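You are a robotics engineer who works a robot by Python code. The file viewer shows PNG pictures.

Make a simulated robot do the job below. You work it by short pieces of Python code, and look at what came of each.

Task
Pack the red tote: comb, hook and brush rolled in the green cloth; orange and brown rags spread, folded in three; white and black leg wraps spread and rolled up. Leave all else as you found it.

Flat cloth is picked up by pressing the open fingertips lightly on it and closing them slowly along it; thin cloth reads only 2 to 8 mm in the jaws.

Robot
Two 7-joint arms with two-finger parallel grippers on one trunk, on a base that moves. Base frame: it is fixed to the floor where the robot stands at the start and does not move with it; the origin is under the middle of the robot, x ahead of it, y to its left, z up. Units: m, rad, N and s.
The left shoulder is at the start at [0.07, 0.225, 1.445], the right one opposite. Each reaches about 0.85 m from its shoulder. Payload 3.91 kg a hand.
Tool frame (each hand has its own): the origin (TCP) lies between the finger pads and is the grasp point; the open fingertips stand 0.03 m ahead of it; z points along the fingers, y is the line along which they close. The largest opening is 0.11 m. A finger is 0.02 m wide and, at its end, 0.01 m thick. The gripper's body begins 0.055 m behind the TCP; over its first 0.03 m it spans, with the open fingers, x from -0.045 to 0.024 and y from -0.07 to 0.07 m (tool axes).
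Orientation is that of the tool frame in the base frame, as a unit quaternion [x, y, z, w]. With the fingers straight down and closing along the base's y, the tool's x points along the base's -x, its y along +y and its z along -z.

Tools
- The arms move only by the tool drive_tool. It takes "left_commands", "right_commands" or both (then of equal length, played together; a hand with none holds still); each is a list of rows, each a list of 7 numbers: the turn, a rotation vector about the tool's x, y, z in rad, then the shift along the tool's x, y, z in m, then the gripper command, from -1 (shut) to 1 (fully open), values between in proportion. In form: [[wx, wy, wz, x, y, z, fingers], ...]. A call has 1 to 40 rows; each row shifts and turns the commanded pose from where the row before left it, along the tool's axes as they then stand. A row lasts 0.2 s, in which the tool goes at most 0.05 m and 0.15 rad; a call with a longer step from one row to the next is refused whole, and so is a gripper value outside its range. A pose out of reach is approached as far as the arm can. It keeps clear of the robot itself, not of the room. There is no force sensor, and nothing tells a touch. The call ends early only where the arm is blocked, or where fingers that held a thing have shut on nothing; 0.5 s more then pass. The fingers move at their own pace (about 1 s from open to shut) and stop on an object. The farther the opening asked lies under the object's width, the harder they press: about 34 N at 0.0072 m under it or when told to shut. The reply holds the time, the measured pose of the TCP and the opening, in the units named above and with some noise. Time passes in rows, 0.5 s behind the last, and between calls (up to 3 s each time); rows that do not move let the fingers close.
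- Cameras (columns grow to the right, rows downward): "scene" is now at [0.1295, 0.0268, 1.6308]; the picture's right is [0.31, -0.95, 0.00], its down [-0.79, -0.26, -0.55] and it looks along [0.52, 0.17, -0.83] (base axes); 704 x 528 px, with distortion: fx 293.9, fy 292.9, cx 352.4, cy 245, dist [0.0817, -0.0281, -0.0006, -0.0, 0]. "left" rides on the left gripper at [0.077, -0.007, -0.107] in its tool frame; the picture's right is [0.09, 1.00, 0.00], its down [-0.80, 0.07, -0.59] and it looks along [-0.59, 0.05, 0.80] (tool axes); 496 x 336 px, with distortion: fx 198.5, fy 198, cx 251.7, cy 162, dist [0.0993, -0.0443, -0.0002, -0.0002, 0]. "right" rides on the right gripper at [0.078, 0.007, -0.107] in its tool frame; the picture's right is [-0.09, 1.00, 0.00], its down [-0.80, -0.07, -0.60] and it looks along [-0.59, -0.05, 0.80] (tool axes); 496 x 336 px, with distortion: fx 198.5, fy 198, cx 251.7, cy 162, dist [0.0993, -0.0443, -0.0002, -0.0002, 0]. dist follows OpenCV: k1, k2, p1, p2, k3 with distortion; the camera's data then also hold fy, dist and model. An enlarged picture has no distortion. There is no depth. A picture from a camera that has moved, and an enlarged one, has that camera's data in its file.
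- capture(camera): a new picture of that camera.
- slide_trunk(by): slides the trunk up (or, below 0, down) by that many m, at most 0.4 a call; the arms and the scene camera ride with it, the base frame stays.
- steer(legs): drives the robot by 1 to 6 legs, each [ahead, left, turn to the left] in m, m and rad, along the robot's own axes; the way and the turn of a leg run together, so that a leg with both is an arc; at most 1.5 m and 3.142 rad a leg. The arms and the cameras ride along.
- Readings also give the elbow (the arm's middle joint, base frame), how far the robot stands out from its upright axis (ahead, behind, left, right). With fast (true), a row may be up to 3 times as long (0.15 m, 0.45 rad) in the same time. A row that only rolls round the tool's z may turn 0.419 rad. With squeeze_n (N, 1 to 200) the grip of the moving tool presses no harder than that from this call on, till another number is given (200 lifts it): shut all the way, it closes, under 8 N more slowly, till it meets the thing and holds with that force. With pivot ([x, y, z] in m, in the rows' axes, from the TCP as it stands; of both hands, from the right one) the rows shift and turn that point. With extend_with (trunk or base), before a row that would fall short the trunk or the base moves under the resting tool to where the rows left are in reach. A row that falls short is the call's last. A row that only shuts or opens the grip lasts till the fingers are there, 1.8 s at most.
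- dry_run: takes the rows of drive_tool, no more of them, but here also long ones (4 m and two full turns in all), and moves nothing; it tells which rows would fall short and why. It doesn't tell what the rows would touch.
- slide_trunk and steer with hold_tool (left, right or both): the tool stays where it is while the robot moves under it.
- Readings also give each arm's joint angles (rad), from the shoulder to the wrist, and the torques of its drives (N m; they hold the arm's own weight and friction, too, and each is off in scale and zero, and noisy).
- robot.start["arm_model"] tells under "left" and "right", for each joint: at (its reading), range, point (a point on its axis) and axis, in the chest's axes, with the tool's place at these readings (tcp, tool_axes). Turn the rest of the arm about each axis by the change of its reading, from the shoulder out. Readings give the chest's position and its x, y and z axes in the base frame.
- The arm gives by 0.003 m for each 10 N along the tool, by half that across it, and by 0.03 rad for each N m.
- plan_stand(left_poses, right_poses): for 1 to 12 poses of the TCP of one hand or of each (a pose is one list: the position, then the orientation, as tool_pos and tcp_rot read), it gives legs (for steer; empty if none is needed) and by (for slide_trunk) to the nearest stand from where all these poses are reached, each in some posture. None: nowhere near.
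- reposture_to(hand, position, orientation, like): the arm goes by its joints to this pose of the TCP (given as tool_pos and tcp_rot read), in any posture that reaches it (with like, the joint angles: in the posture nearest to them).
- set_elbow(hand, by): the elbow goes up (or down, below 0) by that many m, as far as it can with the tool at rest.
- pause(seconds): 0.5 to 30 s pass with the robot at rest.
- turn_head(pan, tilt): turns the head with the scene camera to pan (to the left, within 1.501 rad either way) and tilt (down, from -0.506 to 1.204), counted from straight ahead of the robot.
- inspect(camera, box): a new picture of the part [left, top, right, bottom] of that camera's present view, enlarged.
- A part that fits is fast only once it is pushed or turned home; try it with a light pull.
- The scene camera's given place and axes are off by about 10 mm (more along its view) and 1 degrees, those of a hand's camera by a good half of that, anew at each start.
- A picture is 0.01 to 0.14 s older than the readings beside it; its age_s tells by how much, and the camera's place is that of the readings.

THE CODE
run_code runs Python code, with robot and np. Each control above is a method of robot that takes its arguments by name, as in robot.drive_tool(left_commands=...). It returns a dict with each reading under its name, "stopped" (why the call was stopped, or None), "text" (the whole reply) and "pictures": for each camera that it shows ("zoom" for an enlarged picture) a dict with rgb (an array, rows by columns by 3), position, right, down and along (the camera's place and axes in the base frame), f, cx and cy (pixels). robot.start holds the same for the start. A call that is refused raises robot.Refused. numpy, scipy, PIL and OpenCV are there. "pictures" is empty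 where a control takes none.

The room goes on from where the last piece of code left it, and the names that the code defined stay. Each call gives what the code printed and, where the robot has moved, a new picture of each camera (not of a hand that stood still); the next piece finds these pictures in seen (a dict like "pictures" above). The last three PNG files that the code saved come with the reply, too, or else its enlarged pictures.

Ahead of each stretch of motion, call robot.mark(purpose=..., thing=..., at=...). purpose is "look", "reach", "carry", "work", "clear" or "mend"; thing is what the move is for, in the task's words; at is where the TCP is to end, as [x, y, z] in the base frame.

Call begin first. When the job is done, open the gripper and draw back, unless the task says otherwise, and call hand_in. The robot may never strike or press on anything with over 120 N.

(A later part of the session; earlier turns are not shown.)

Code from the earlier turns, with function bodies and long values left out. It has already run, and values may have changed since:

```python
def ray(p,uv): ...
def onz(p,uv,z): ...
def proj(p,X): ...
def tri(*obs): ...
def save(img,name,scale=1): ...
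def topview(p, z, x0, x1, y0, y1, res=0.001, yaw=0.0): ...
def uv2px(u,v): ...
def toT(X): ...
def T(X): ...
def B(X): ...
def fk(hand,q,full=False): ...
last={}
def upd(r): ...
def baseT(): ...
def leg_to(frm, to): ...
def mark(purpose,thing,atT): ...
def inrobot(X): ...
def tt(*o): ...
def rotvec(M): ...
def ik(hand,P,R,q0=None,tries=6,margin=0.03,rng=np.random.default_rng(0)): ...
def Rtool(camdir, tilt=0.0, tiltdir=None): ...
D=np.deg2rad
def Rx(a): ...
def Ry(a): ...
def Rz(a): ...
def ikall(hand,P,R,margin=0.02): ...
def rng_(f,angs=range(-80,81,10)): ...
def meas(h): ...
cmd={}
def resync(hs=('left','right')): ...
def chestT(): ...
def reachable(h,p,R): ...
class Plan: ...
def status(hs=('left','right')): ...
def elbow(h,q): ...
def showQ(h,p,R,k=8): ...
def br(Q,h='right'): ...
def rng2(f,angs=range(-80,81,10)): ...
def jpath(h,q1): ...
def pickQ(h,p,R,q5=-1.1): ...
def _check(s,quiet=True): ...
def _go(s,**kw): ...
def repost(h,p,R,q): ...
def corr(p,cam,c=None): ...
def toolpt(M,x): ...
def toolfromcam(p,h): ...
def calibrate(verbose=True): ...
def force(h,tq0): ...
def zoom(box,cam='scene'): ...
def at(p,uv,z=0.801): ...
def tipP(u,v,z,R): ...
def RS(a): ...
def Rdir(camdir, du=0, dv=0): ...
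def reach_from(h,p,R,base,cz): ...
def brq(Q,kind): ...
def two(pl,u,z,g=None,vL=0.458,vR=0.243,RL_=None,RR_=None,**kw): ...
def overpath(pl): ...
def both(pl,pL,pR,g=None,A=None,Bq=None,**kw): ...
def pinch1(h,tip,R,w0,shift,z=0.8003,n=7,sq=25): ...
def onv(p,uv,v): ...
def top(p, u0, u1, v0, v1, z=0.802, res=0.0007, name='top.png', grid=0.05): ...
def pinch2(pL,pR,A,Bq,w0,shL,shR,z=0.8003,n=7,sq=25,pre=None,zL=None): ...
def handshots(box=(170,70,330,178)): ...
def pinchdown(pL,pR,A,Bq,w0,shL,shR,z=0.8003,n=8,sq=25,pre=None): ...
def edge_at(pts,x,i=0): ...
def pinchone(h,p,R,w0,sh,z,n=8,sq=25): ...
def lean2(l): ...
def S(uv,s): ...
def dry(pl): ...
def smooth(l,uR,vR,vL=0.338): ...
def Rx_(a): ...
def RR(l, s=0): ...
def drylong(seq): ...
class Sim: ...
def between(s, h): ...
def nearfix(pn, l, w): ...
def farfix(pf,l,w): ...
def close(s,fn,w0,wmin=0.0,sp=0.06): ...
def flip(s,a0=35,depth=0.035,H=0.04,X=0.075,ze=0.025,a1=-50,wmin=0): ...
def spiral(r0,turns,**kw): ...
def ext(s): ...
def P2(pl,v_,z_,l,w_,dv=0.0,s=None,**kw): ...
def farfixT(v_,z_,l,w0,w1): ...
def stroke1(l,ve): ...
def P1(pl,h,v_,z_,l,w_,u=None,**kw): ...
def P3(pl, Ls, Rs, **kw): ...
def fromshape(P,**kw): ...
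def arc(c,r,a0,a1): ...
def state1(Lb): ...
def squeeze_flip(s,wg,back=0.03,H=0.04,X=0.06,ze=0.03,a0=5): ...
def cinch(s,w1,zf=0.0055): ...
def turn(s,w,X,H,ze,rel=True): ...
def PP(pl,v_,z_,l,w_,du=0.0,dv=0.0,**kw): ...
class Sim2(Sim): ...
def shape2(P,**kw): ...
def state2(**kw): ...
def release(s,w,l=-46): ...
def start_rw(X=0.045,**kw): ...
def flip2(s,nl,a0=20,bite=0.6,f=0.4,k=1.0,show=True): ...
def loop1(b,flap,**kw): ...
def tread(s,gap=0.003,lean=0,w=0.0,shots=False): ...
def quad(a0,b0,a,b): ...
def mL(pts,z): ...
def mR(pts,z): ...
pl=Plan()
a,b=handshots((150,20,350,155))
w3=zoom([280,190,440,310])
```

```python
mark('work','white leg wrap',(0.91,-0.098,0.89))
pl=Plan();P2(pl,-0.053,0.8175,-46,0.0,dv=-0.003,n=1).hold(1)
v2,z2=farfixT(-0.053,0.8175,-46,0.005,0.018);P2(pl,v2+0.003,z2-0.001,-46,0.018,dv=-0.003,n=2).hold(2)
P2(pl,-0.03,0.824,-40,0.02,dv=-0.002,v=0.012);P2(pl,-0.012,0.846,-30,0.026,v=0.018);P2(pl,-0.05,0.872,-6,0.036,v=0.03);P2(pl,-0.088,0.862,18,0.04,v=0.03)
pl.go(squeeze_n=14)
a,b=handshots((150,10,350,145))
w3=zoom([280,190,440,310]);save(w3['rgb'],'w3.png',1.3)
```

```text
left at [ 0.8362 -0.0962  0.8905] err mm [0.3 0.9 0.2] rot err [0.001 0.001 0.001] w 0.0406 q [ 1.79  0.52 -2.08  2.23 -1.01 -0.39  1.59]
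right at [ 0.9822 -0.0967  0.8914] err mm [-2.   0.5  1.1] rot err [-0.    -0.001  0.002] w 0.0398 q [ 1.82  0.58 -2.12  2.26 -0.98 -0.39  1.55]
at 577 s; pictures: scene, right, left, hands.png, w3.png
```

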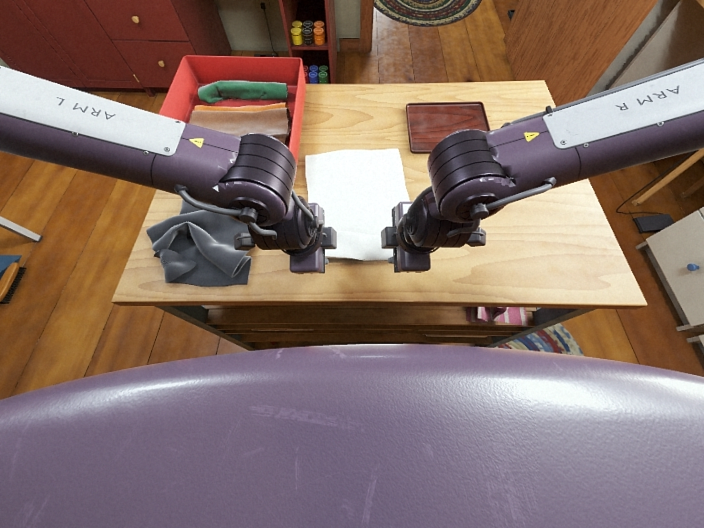

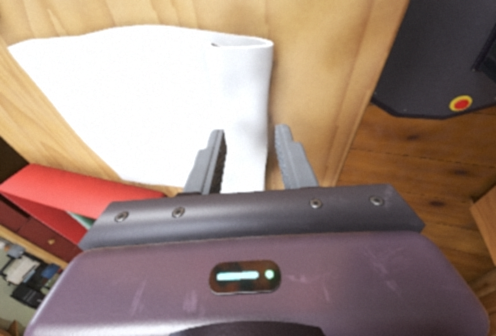

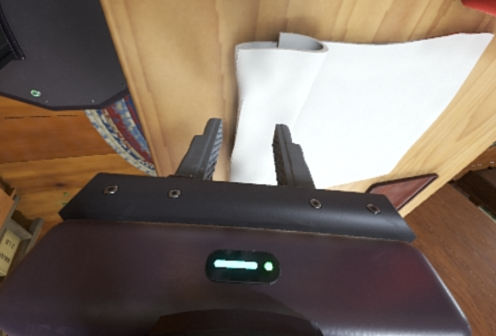

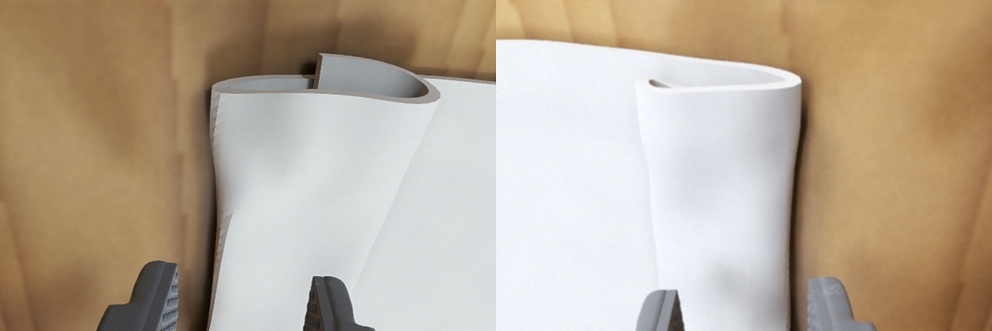

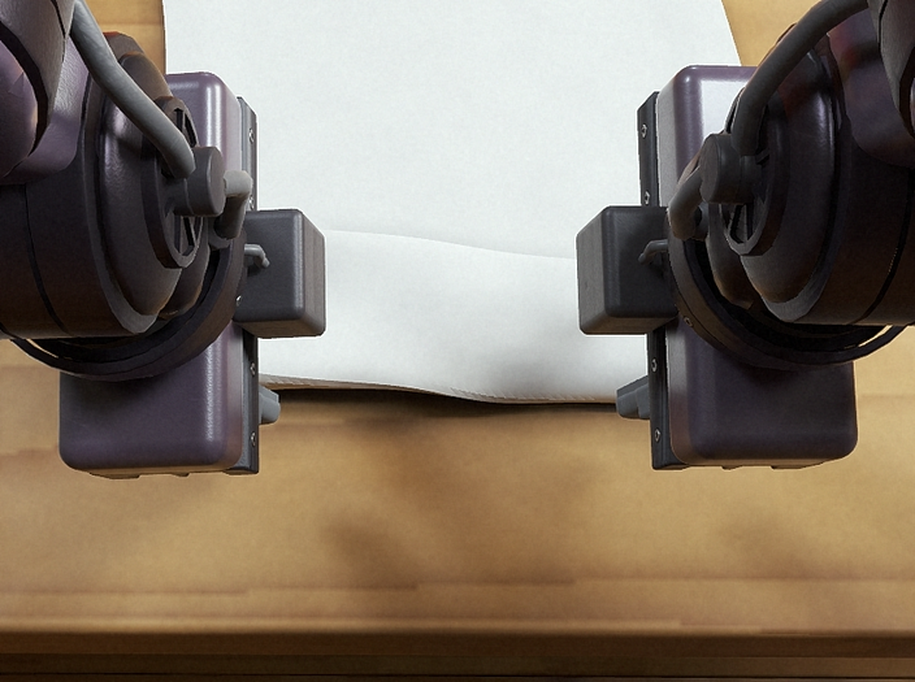

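```python
def mL(pts,z,o=0): return np.round([at(a,(x,y-o),z)[:2] for x,y in pts],4).tolist()
def mR(pts,z,o=0): return np.round([at(b,(x-496,y-o),z)[:2] for x,y in pts],4).tolist()
print('rear L',mL([(211,90),(211,150),(217,230),(208,320)],0.81));print('front L',mL([(440,95),(405,180),(365,260)],0.812),'edge',mL([(320,55)],0.807))
print('rear R',mR([(801,84),(797,160),(788,240),(790,320)],0.81));print('front R',mR([(636,84),(648,170),(657,260)],0.812))
print([at(w3,S(uv,1.3),0.81) for uv in[(270,388),(400,392),(500,402),(610,404),(340,231),(450,243),(560,258)]])
fa=corr(seen['left'],'left');fb=corr(seen['right'],'right');fs=corr(seen['scene'],'scene')
print('tail',at(fa,(494,35),0.805),at(fb,(7,48),0.805),at(fs,(306,155),0.805),at(fs,(398,148),0.805))
```

```text
rear L [[0.7957, -0.0859], [0.8148, -0.0852], [0.846, -0.0816], [0.8914, -0.0838]]
front L [[0.7961, -0.0001], [0.8279, -0.0037], [0.8651, -0.0116]] edge [[0.7857, -0.0482]]
rear R [[1.0297, -0.0943], [1.0058, -0.0926], [0.9742, -0.0886], [0.9338, -0.0884]]
front R [[1.0302, -0.0371], [1.0004, -0.0343], [0.9598, -0.0289]]
[array([ 0.8432, -0.0823,  0.81  ]), array([ 0.8928, -0.0846,  0.81  ]), array([ 0.9307, -0.0894,  0.81  ]), array([ 0.9724, -0.0908,  0.81  ]), array([ 0.8693, -0.0132,  0.81  ]), array([ 0.9132, -0.0194,  0.81  ]), array([ 0.9567, -0.0269,  0.81  ])]
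tail [0.782  0.2246 0.805 ] [1.0238 0.2447 0.805 ] [0.7792 0.2235 0.805 ] [1.024 0.244 0.805]
at 577 s; pictures: none, as the robot has not moved
```

```python
mark('work','white leg wrap',(0.836,-0.06,0.837))
pl=Plan();uu=0.828
P1(pl,'left',-0.04,0.848,0,0.102,u=uu,v=0.025);P1(pl,'left',-0.040,0.8072,-1,0.102,u=uu,v=0.015).hold(1)
P1(pl,'left',-0.063,0.8072,-1,0.052,u=uu,n=7).hold(2)
pl.go(squeeze_n=14)
a=zoom([150,40,350,175],'left');save(a['rgb'],'a.png',1.5)
w3=zoom([280,190,440,310]);save(w3['rgb'],'w3.png',1.3)
```

```text
left at [ 0.8239 -0.0627  0.8372] err mm [ 0.1 -0.2  0.3] rot err [-0.001  0.001  0.003] w 0.0621 q [ 1.68  0.5  -2.11  1.87 -0.95  0.02  1.33]
at 581 s; pictures: scene, left, a.png, w3.png
```

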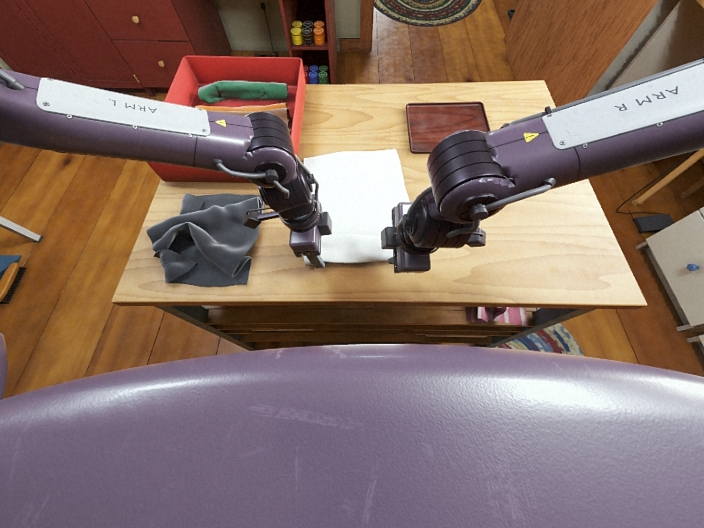

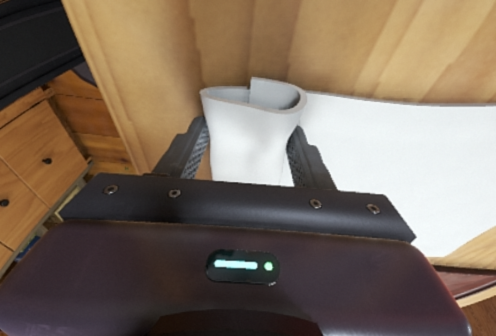

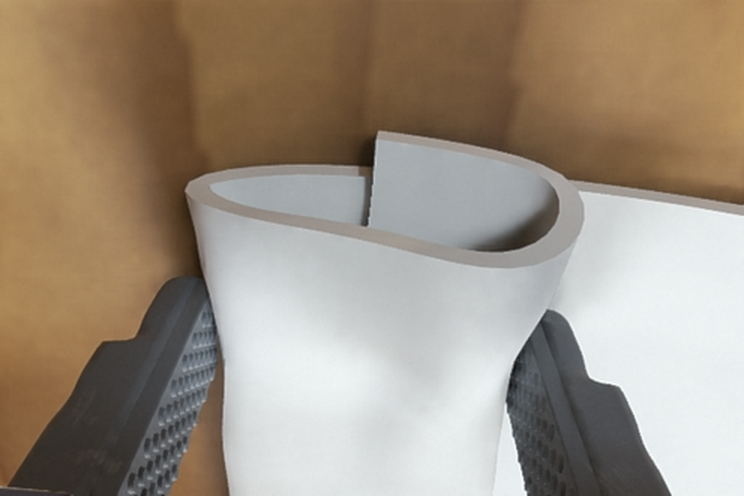

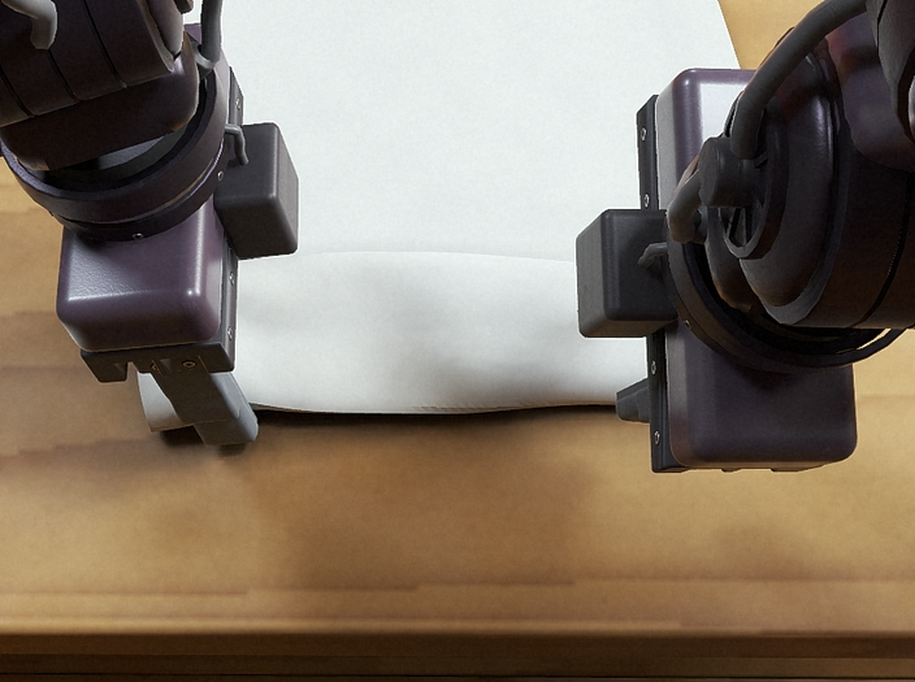

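```python
print(at(a,S((378,133),1.5),0.807),at(a,S((186,192),1.5),0.815),at(a,S((583,215),1.5),0.815))
print(cmd['left'][2], last['left_width'])
fs=corr(seen['scene'],'scene');print(at(fs,(304,158),0.805),at(fs,(397,148),0.805))
```

```text
[ 0.785  -0.0637  0.807 ] [ 0.7955 -0.0958  0.815 ] [ 0.7921 -0.0269  0.815 ]
0.052 0.0621
[0.7745 0.2137 0.805 ] [1.0215 0.2447 0.805 ]
at 581 s; pictures: none, as the robot has not moved
```

```python
pl=Plan()
P1(pl,'left',-0.073,0.8068,-1,0.034,u=uu,n=5).hold(3)
pl.go(squeeze_n=14)
a=zoom([150,40,350,175],'left');save(a['rgb'],'a.png',1.5)
```

```text
left at [ 0.8243 -0.0721  0.8372] err mm [0.4 0.3 0.7] rot err [-0.003 -0.001  0.001] w 0.032 q [ 1.68  0.51 -2.11  1.9  -0.95  0.    1.34]
at 582 s; pictures: scene, left, a.png
```

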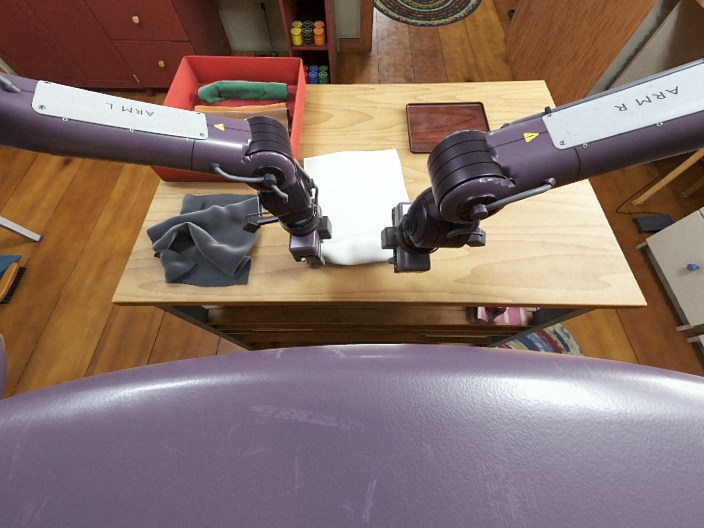

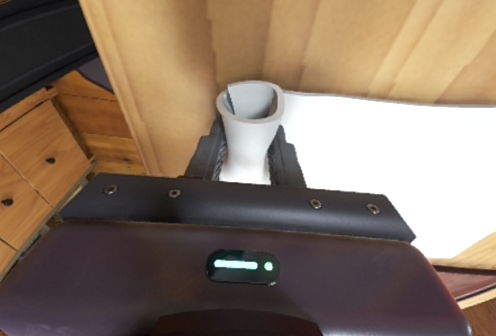

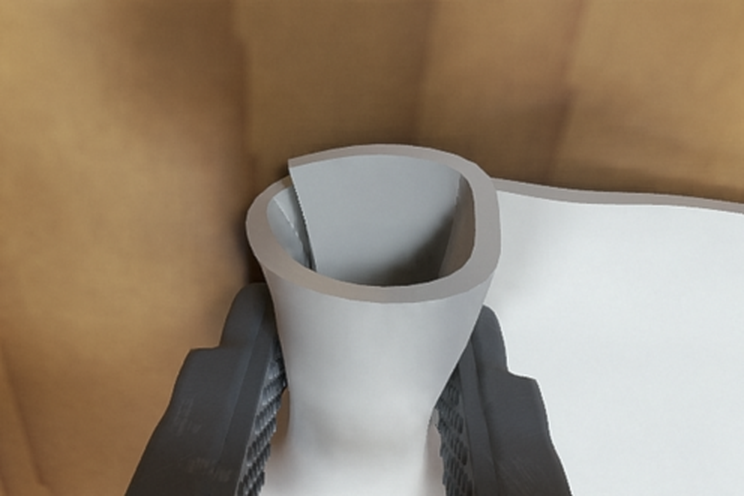

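```python
b=zoom([150,10,350,145],'right');save(b['rgb'],'b.png',1.5)
w3=zoom([280,190,440,310]);save(w3['rgb'],'w3.png',1.3)
```

```text
at 582 s; pictures: b.png, w3.png
```

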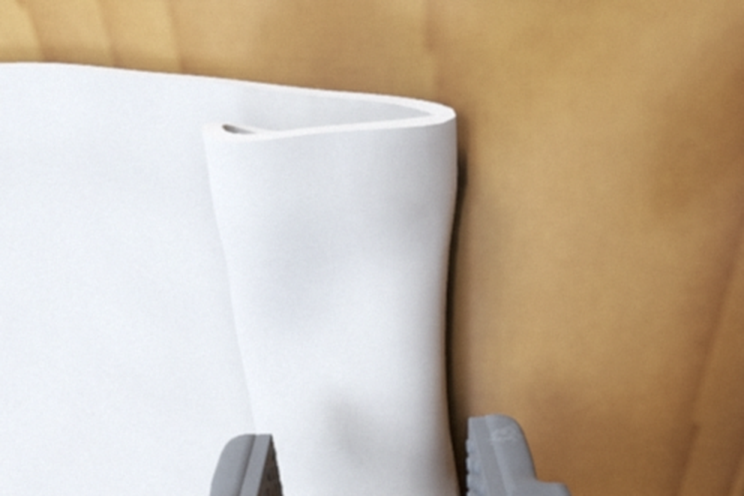

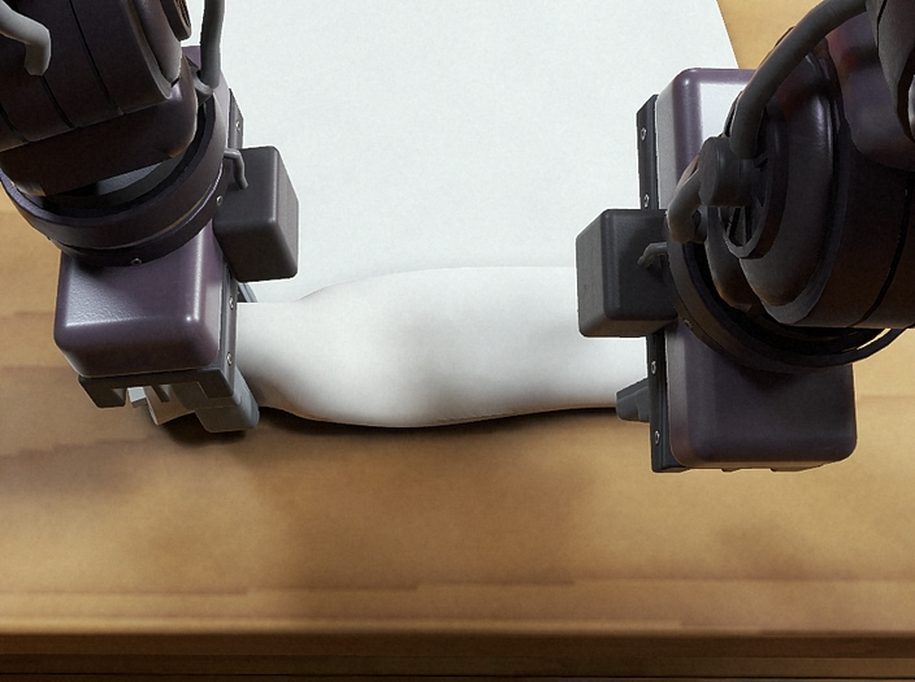

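```python
print(at(b,S((455,115),1.5),0.81),at(b,S((447,300),1.5),0.81),at(b,S((203,130),1.5),0.812),at(b,S((240,330),1.5),0.812))
cL=uu;cR=0.975
mark('work','white leg wrap',(0.979,-0.074,0.837))
pl=Plan()
P1(pl,'right',-0.057,0.845,0,0.078,v=0.025);P1(pl,'right',-0.057,0.8072,-1,0.078,v=0.015).hold(1)
P1(pl,'right',-0.059,0.807,-1,0.06,n=2);P1(pl,'right',-0.075,0.8068,-1,0.03,n=6).hold(3)
pl.go(squeeze_n=14)
a,b=handshots((150,40,350,175))
w3=zoom([280,190,440,310]);save(w3['rgb'],'w3.png',1.3)
```

```text
[ 1.0317 -0.0944  0.81  ] [ 0.991 -0.092  0.81 ] [ 1.0294 -0.0357  0.812 ] [ 0.9794 -0.0336  0.812 ]
right at [ 0.9769 -0.0753  0.8379] err mm [-2.3 -0.8  1.4] rot err [ 0.003 -0.001 -0.003] w 0.0302 q [ 1.69  0.51 -2.12  1.92 -0.94 -0.01  1.37]
at 586 s; pictures: scene, right, hands.png, w3.png
```

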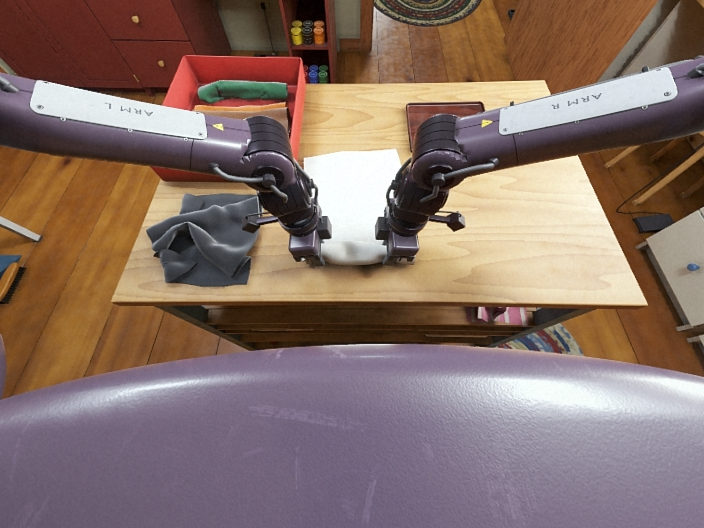

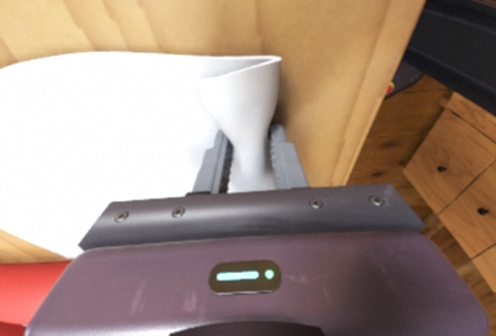

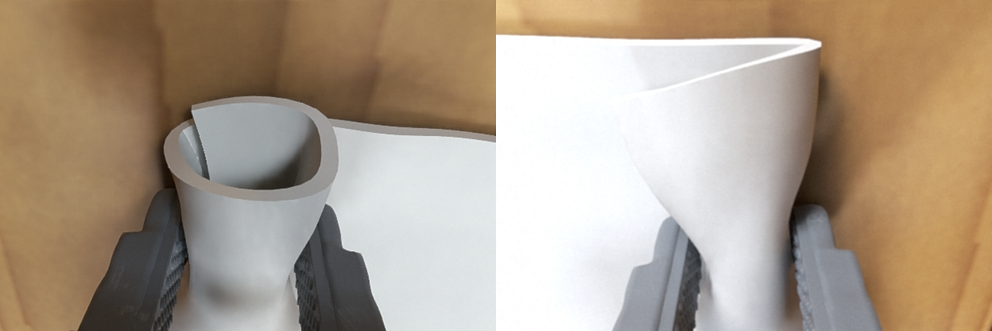

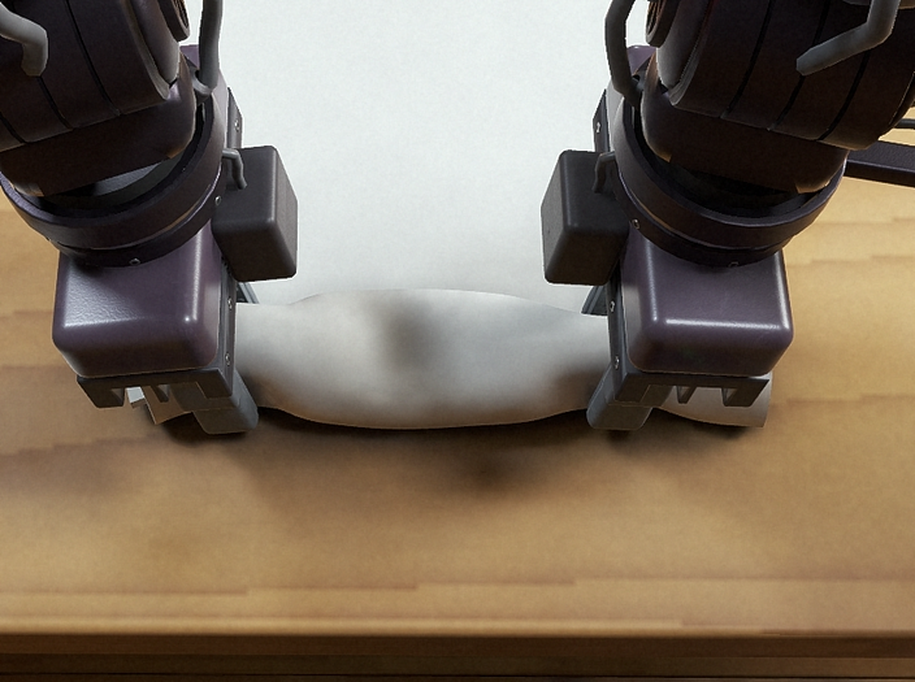

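```python
def enh(im,lo=170): 
    g=np.clip((im.astype(float)-lo)/(255-lo),0,1);return (g*255).astype(np.uint8)
b2=zoom([185,45,295,119],'right');save(np.concatenate([b2['rgb'],enh(b2['rgb'],190)],1),'b.png',1.4)
```

```text
at 586 s; pictures: b.png
```

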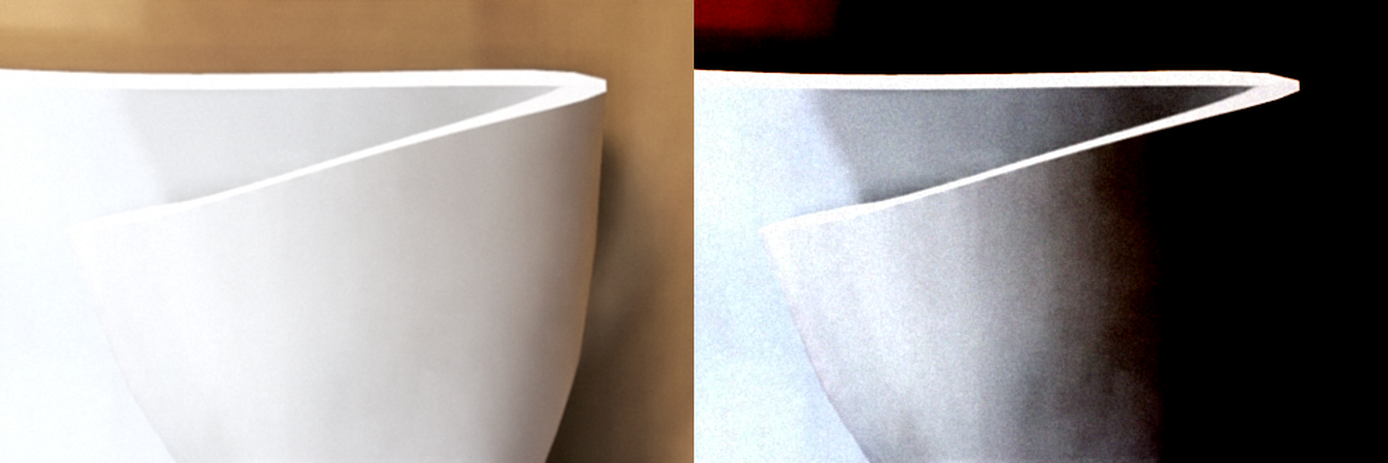

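```python
def farpath(pl,vf,l,w_,zlo=0.8052,**kw):
    # far finger's inner tip corner at vf, its lowest corner at zlo
    zf=zlo+0.0014+0.01*max(0,np.sin(D(-l)))
    return P2(pl,vf-w_/2*np.cos(D(l)),zf-w_/2*np.sin(D(l)),l,w_,**kw)
mark('work','white leg wrap',(0.90,-0.045,0.845))
pl=Plan()
for l in(-13,-26,-38,-50): farpath(pl,-0.059,l,0.026,dv=-0.0005,w=0.12)
pl.go(squeeze_n=14)
a,b=handshots((150,20,350,155))
w3=zoom([280,190,440,310]);save(w3['rgb'],'w3.png',1.3)
```

```text
left at [ 0.8243 -0.0446  0.8436] err mm [ 0.5 -0.5  0.3] rot err [ 0.011 -0.001  0.007] w 0.0263 q [ 1.58 -0.09 -2.59  0.92 -1.18  1.41  0.88]
right at [ 0.9764 -0.0461  0.8443] err mm [-2.7 -1.   1. ] rot err [ 0.006  0.002 -0.003] w 0.026 q [ 1.58 -0.09 -2.59  0.92 -1.2   1.41  0.86]
at 589 s; pictures: scene, right, left, hands.png, w3.png
```

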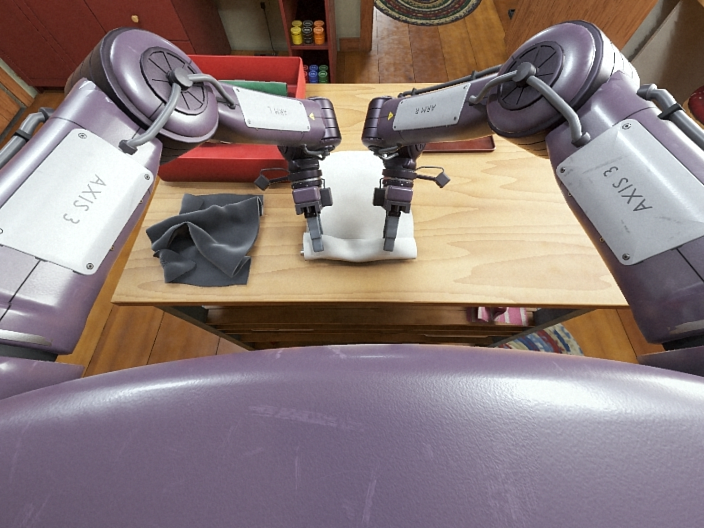

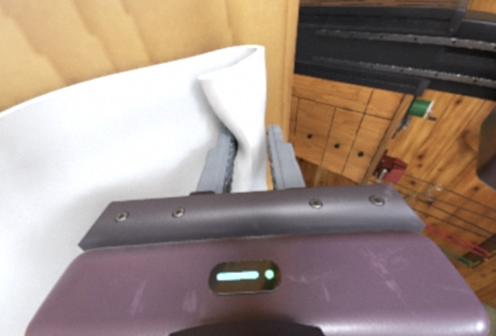

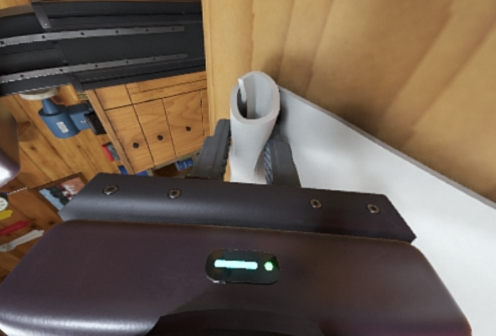

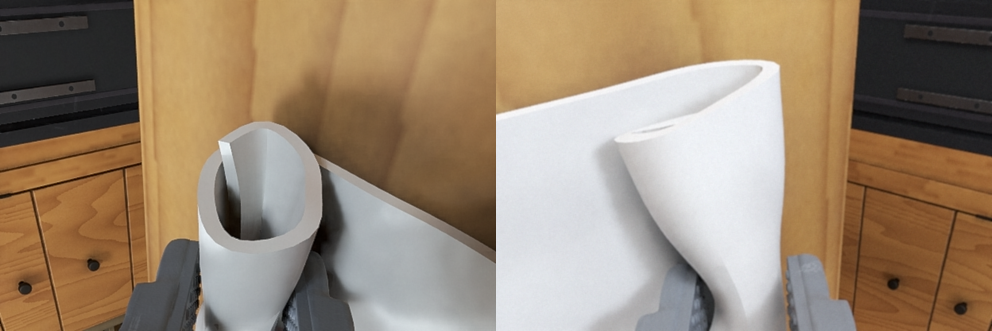

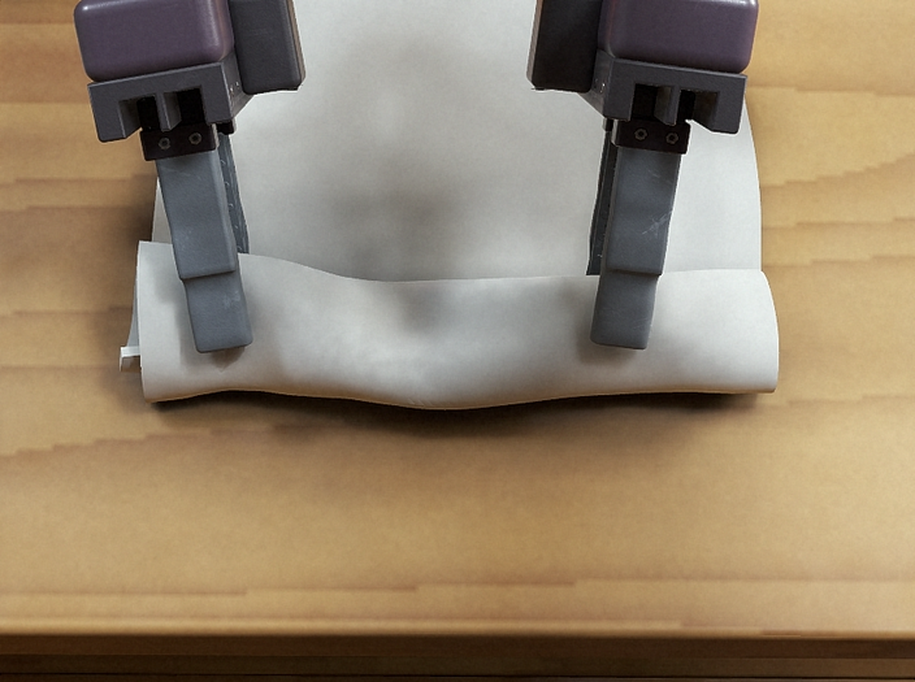

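```python
mark('work','white leg wrap',(0.979,-0.094,0.885))
pl=Plan()
P1(pl,'right',-0.04,0.828,-42,0.026,v=0.014);P1(pl,'right',-0.02,0.848,-30,0.03,v=0.018);P1(pl,'right',-0.052,0.868,-6,0.038,v=0.03);P1(pl,'right',-0.084,0.856,18,0.038,v=0.03)
pl.go(squeeze_n=14)
a,b=handshots((150,10,350,145))
w3=zoom([280,190,440,310]);save(w3['rgb'],'w3.png',1.3)
```

```text
right at [ 0.9774 -0.0934  0.8857] err mm [-1.8 -0.2  1.4] rot err [ 0.007  0.005 -0.002] w 0.0382 q [ 1.8   0.56 -2.12  2.24 -0.97 -0.41  1.55]
at 591 s; pictures: scene, right, hands.png, w3.png
```

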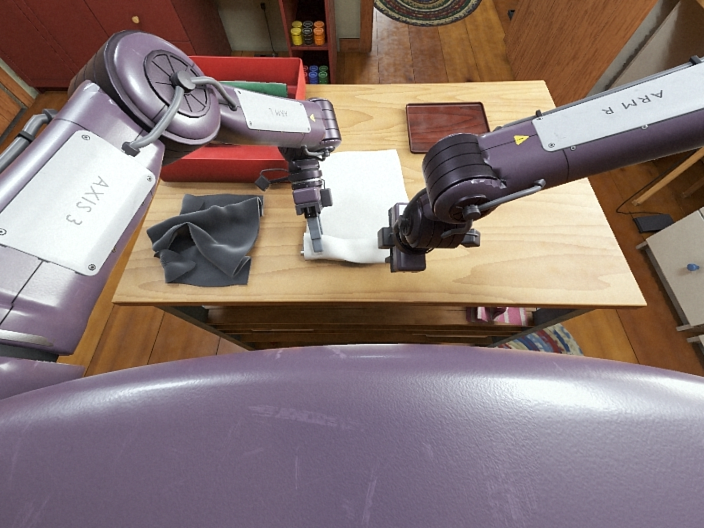

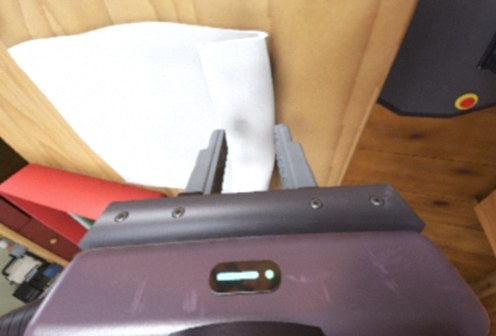

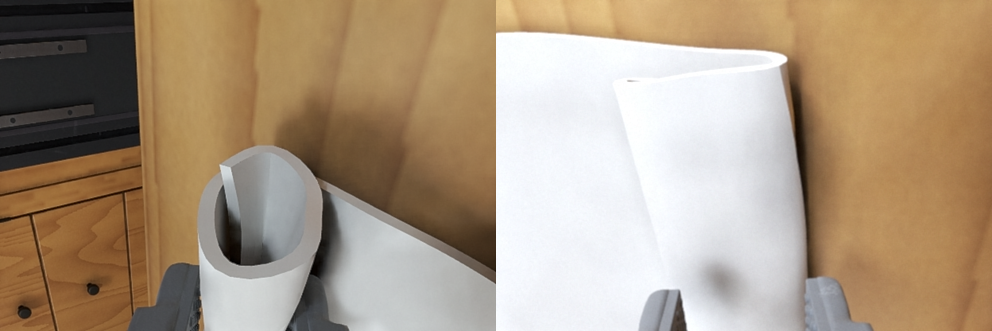

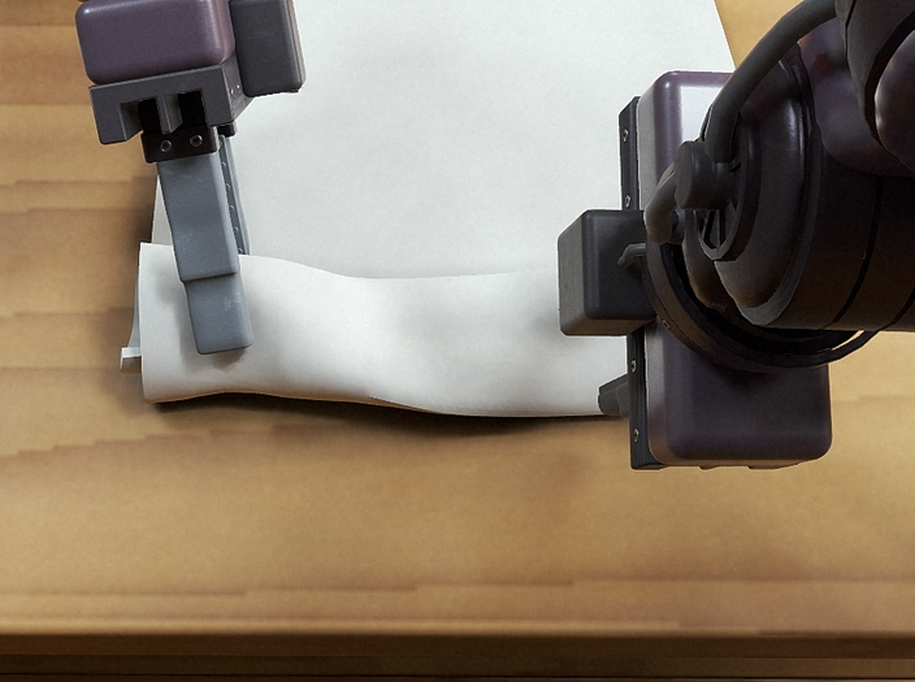

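```python
print('rear R',mR([(787,60),(797,150),(806,240)],0.81),'front',mR([(614,82),(640,170),(662,260)],0.812))
mark('work','white leg wrap',(0.979,-0.1,0.835))
pl=Plan();P1(pl,'right',-0.086,0.83,18,0.038,v=0.02);P1(pl,'right',-0.0815,0.8105,18,0.038,v=0.011).hold(1)
P1(pl,'right',-0.091,0.8062,18,0.0,n=6).hold(2)
pl.go(squeeze_n=14)
assert last['right_width']>0.003
b0=zoom([150,40,350,175],'right');a0=zoom([150,40,350,175],'left')
mark('work','white leg wrap',(0.979,-0.034,0.843))
pl=Plan()
for v_,z_,l in[(-0.118,0.820,8),(-0.110,0.838,-8),(-0.090,0.846,-26),(-0.068,0.838,-41),(-0.056,0.824,-47)]: P1(pl,'right',v_,z_,l,0.0,v=0.018)
pl.go(squeeze_n=14)
a,b=zoom([150,20,350,155],'left'),zoom([150,20,350,155],'right');quad(a0,b0,a,b)
w3=zoom([280,190,440,310]);save(w3['rgb'],'w3.png',1.3)
```

```text
rear R [[1.0326, -0.0881], [1.0064, -0.0907], [0.973, -0.0936]] front [[1.0275, -0.0289], [0.9979, -0.0308], [0.9589, -0.031]]
right at [ 0.9769 -0.1012  0.8368] err mm [-2.3 -1.   2.3] rot err [ 0.004 -0.001 -0.001] w 0.0088 q [ 1.68  0.52 -2.19  2.17 -0.88 -0.52  1.48]
right at [ 0.9764 -0.0352  0.845 ] err mm [-2.8 -1.   0.7] rot err [0.007 0.004 0.   ] w 0.0044 q [ 1.59 -0.08 -2.55  0.92 -1.18  1.35  0.89]
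at 598 s; pictures: scene, right, hands.png, w3.png
```

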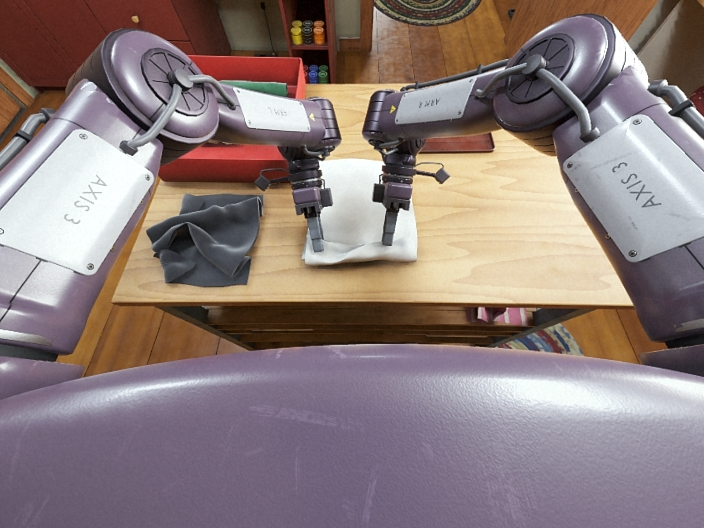

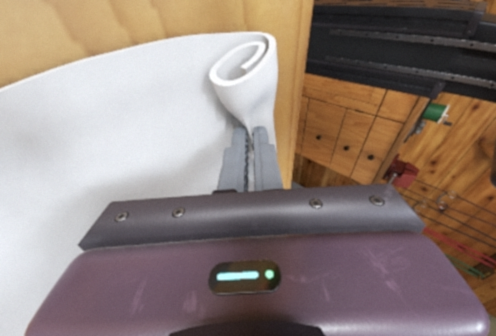

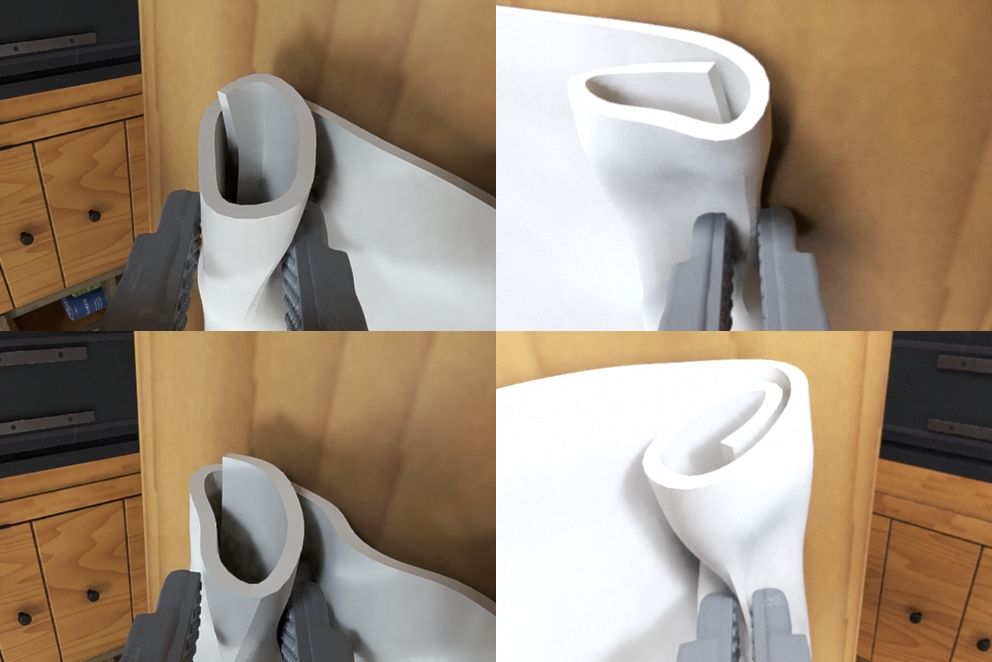

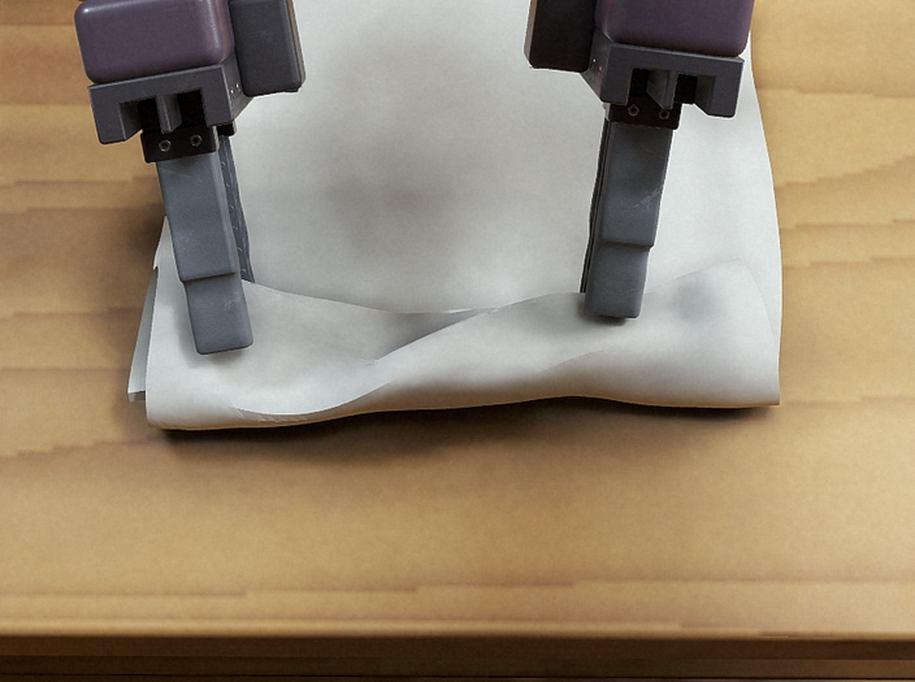

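```python
cL=0.838
mark('work','white leg wrap',(0.834,-0.1,0.885))
pl=Plan()
P1(pl,'left',-0.04,0.828,-42,0.03,u=uu,v=0.014);P1(pl,'left',-0.022,0.85,-30,0.034,u=uu,v=0.018);P1(pl,'left',-0.056,0.868,-6,0.038,v=0.03);P1(pl,'left',-0.09,0.856,18,0.038,v=0.03)
pl.go(squeeze_n=14)
a,b=handshots((150,10,350,145))
w3=zoom([280,190,440,310]);save(w3['rgb'],'w3.png',1.3)
```

```text
left at [ 0.8339 -0.0989  0.8843] err mm [0.1 0.2 0. ] rot err [0.003 0.002 0.002] w 0.0382 q [ 1.79  0.52 -2.1   2.23 -1.   -0.41  1.59]
at 601 s; pictures: scene, left, hands.png, w3.png
```

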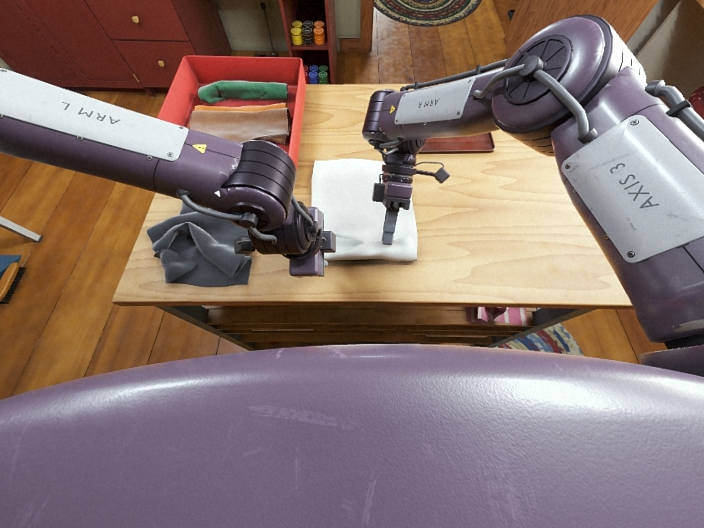

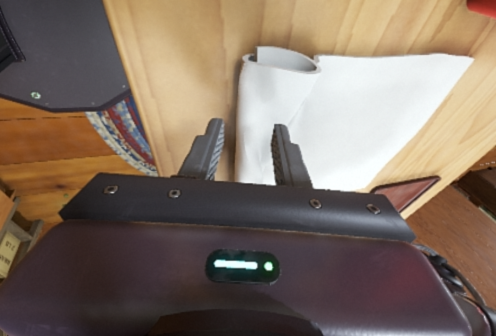

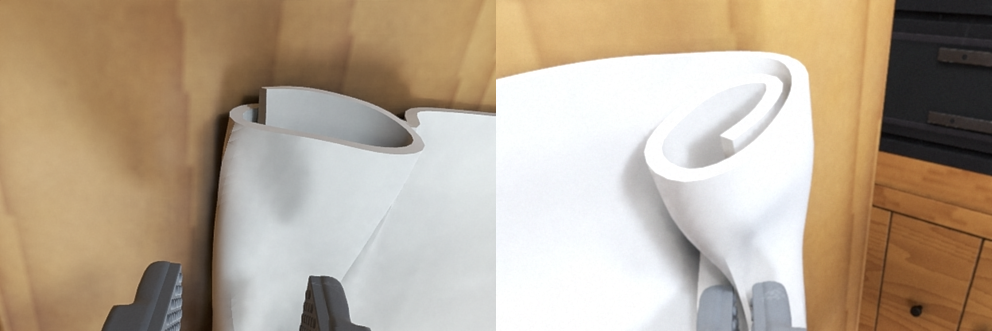

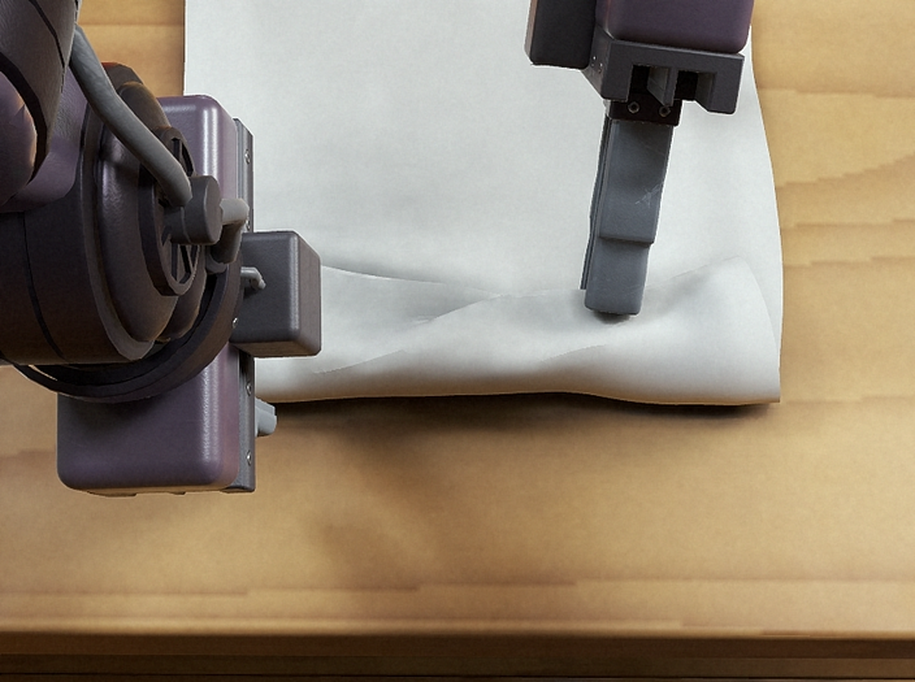

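```python
rl=mL([(230,118),(220,190),(214,260),(212,320)],0.812);print('rear L',rl,'front',mL([(424,146),(385,220),(350,268)],0.812))
vr=np.interp(cL,[p[0] for p in rl],[p[1] for p in rl]);print(vr)
mark('work','white leg wrap',(0.834,-0.095,0.835))
pl=Plan();P1(pl,'left',vr+0.008,0.832,18,0.038,v=0.02);P1(pl,'left',vr+0.0125,0.8105,18,0.038,v=0.011).hold(1)
P1(pl,'left',vr+0.003,0.8062,18,0.0,n=6).hold(2)
pl.go(squeeze_n=14)
assert last['left_width']>0.003
b0=zoom([150,40,350,175],'right');a0=zoom([150,40,350,175],'left')
mark('work','white leg wrap',(0.834,-0.034,0.843))
pl=Plan()
for (v_,z_,l),(vR,zR) in zip([(-0.120,0.820,8),(-0.113,0.839,-8),(-0.093,0.848,-26),(-0.069,0.840,-41),(-0.054,0.824,-47)],[(-0.068,0.826),(-0.068,0.826),(-0.064,0.826),(-0.058,0.825),(-0.054,0.823)]):
    P3(pl,(v_,z_,l,0.0),(vR,zR,-47,0.0),v=0.018)
pl.go(squeeze_n=14)
a,b=zoom([150,20,350,155],'left'),zoom([150,20,350,155],'right');quad(a0,b0,a,b)
w3=zoom([280,190,440,310]);save(w3['rgb'],'w3.png',1.3)
```

```text
rear L [[0.7991, -0.084], [0.8232, -0.0861], [0.8519, -0.0871], [0.8823, -0.0868]] front [[0.8095, -0.0071], [0.8395, -0.0144], [0.8619, -0.0249]]
-0.08661567944250871
left at [ 0.834  -0.0918  0.8371] err mm [0.2 1.  2.6] rot err [ 0.005  0.    -0.   ] w 0.0099 q [ 1.68  0.49 -2.18  2.13 -0.88 -0.5   1.48]
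left at [ 0.8349 -0.032   0.8447] err mm [1.1 0.2 0.4] rot err [ 0.006  0.001 -0.002] w 0.0078 q [ 1.58 -0.12 -2.59  0.87 -1.18  1.4   0.87]
right at [ 0.977  -0.0328  0.8442] err mm [-2.2 -0.5  0.9] rot err [0.002 0.003 0.001] w 0.0044 q [ 1.59 -0.09 -2.58  0.9  -1.17  1.38  0.88]
at 607 s; pictures: scene, left, hands.png, w3.png
```

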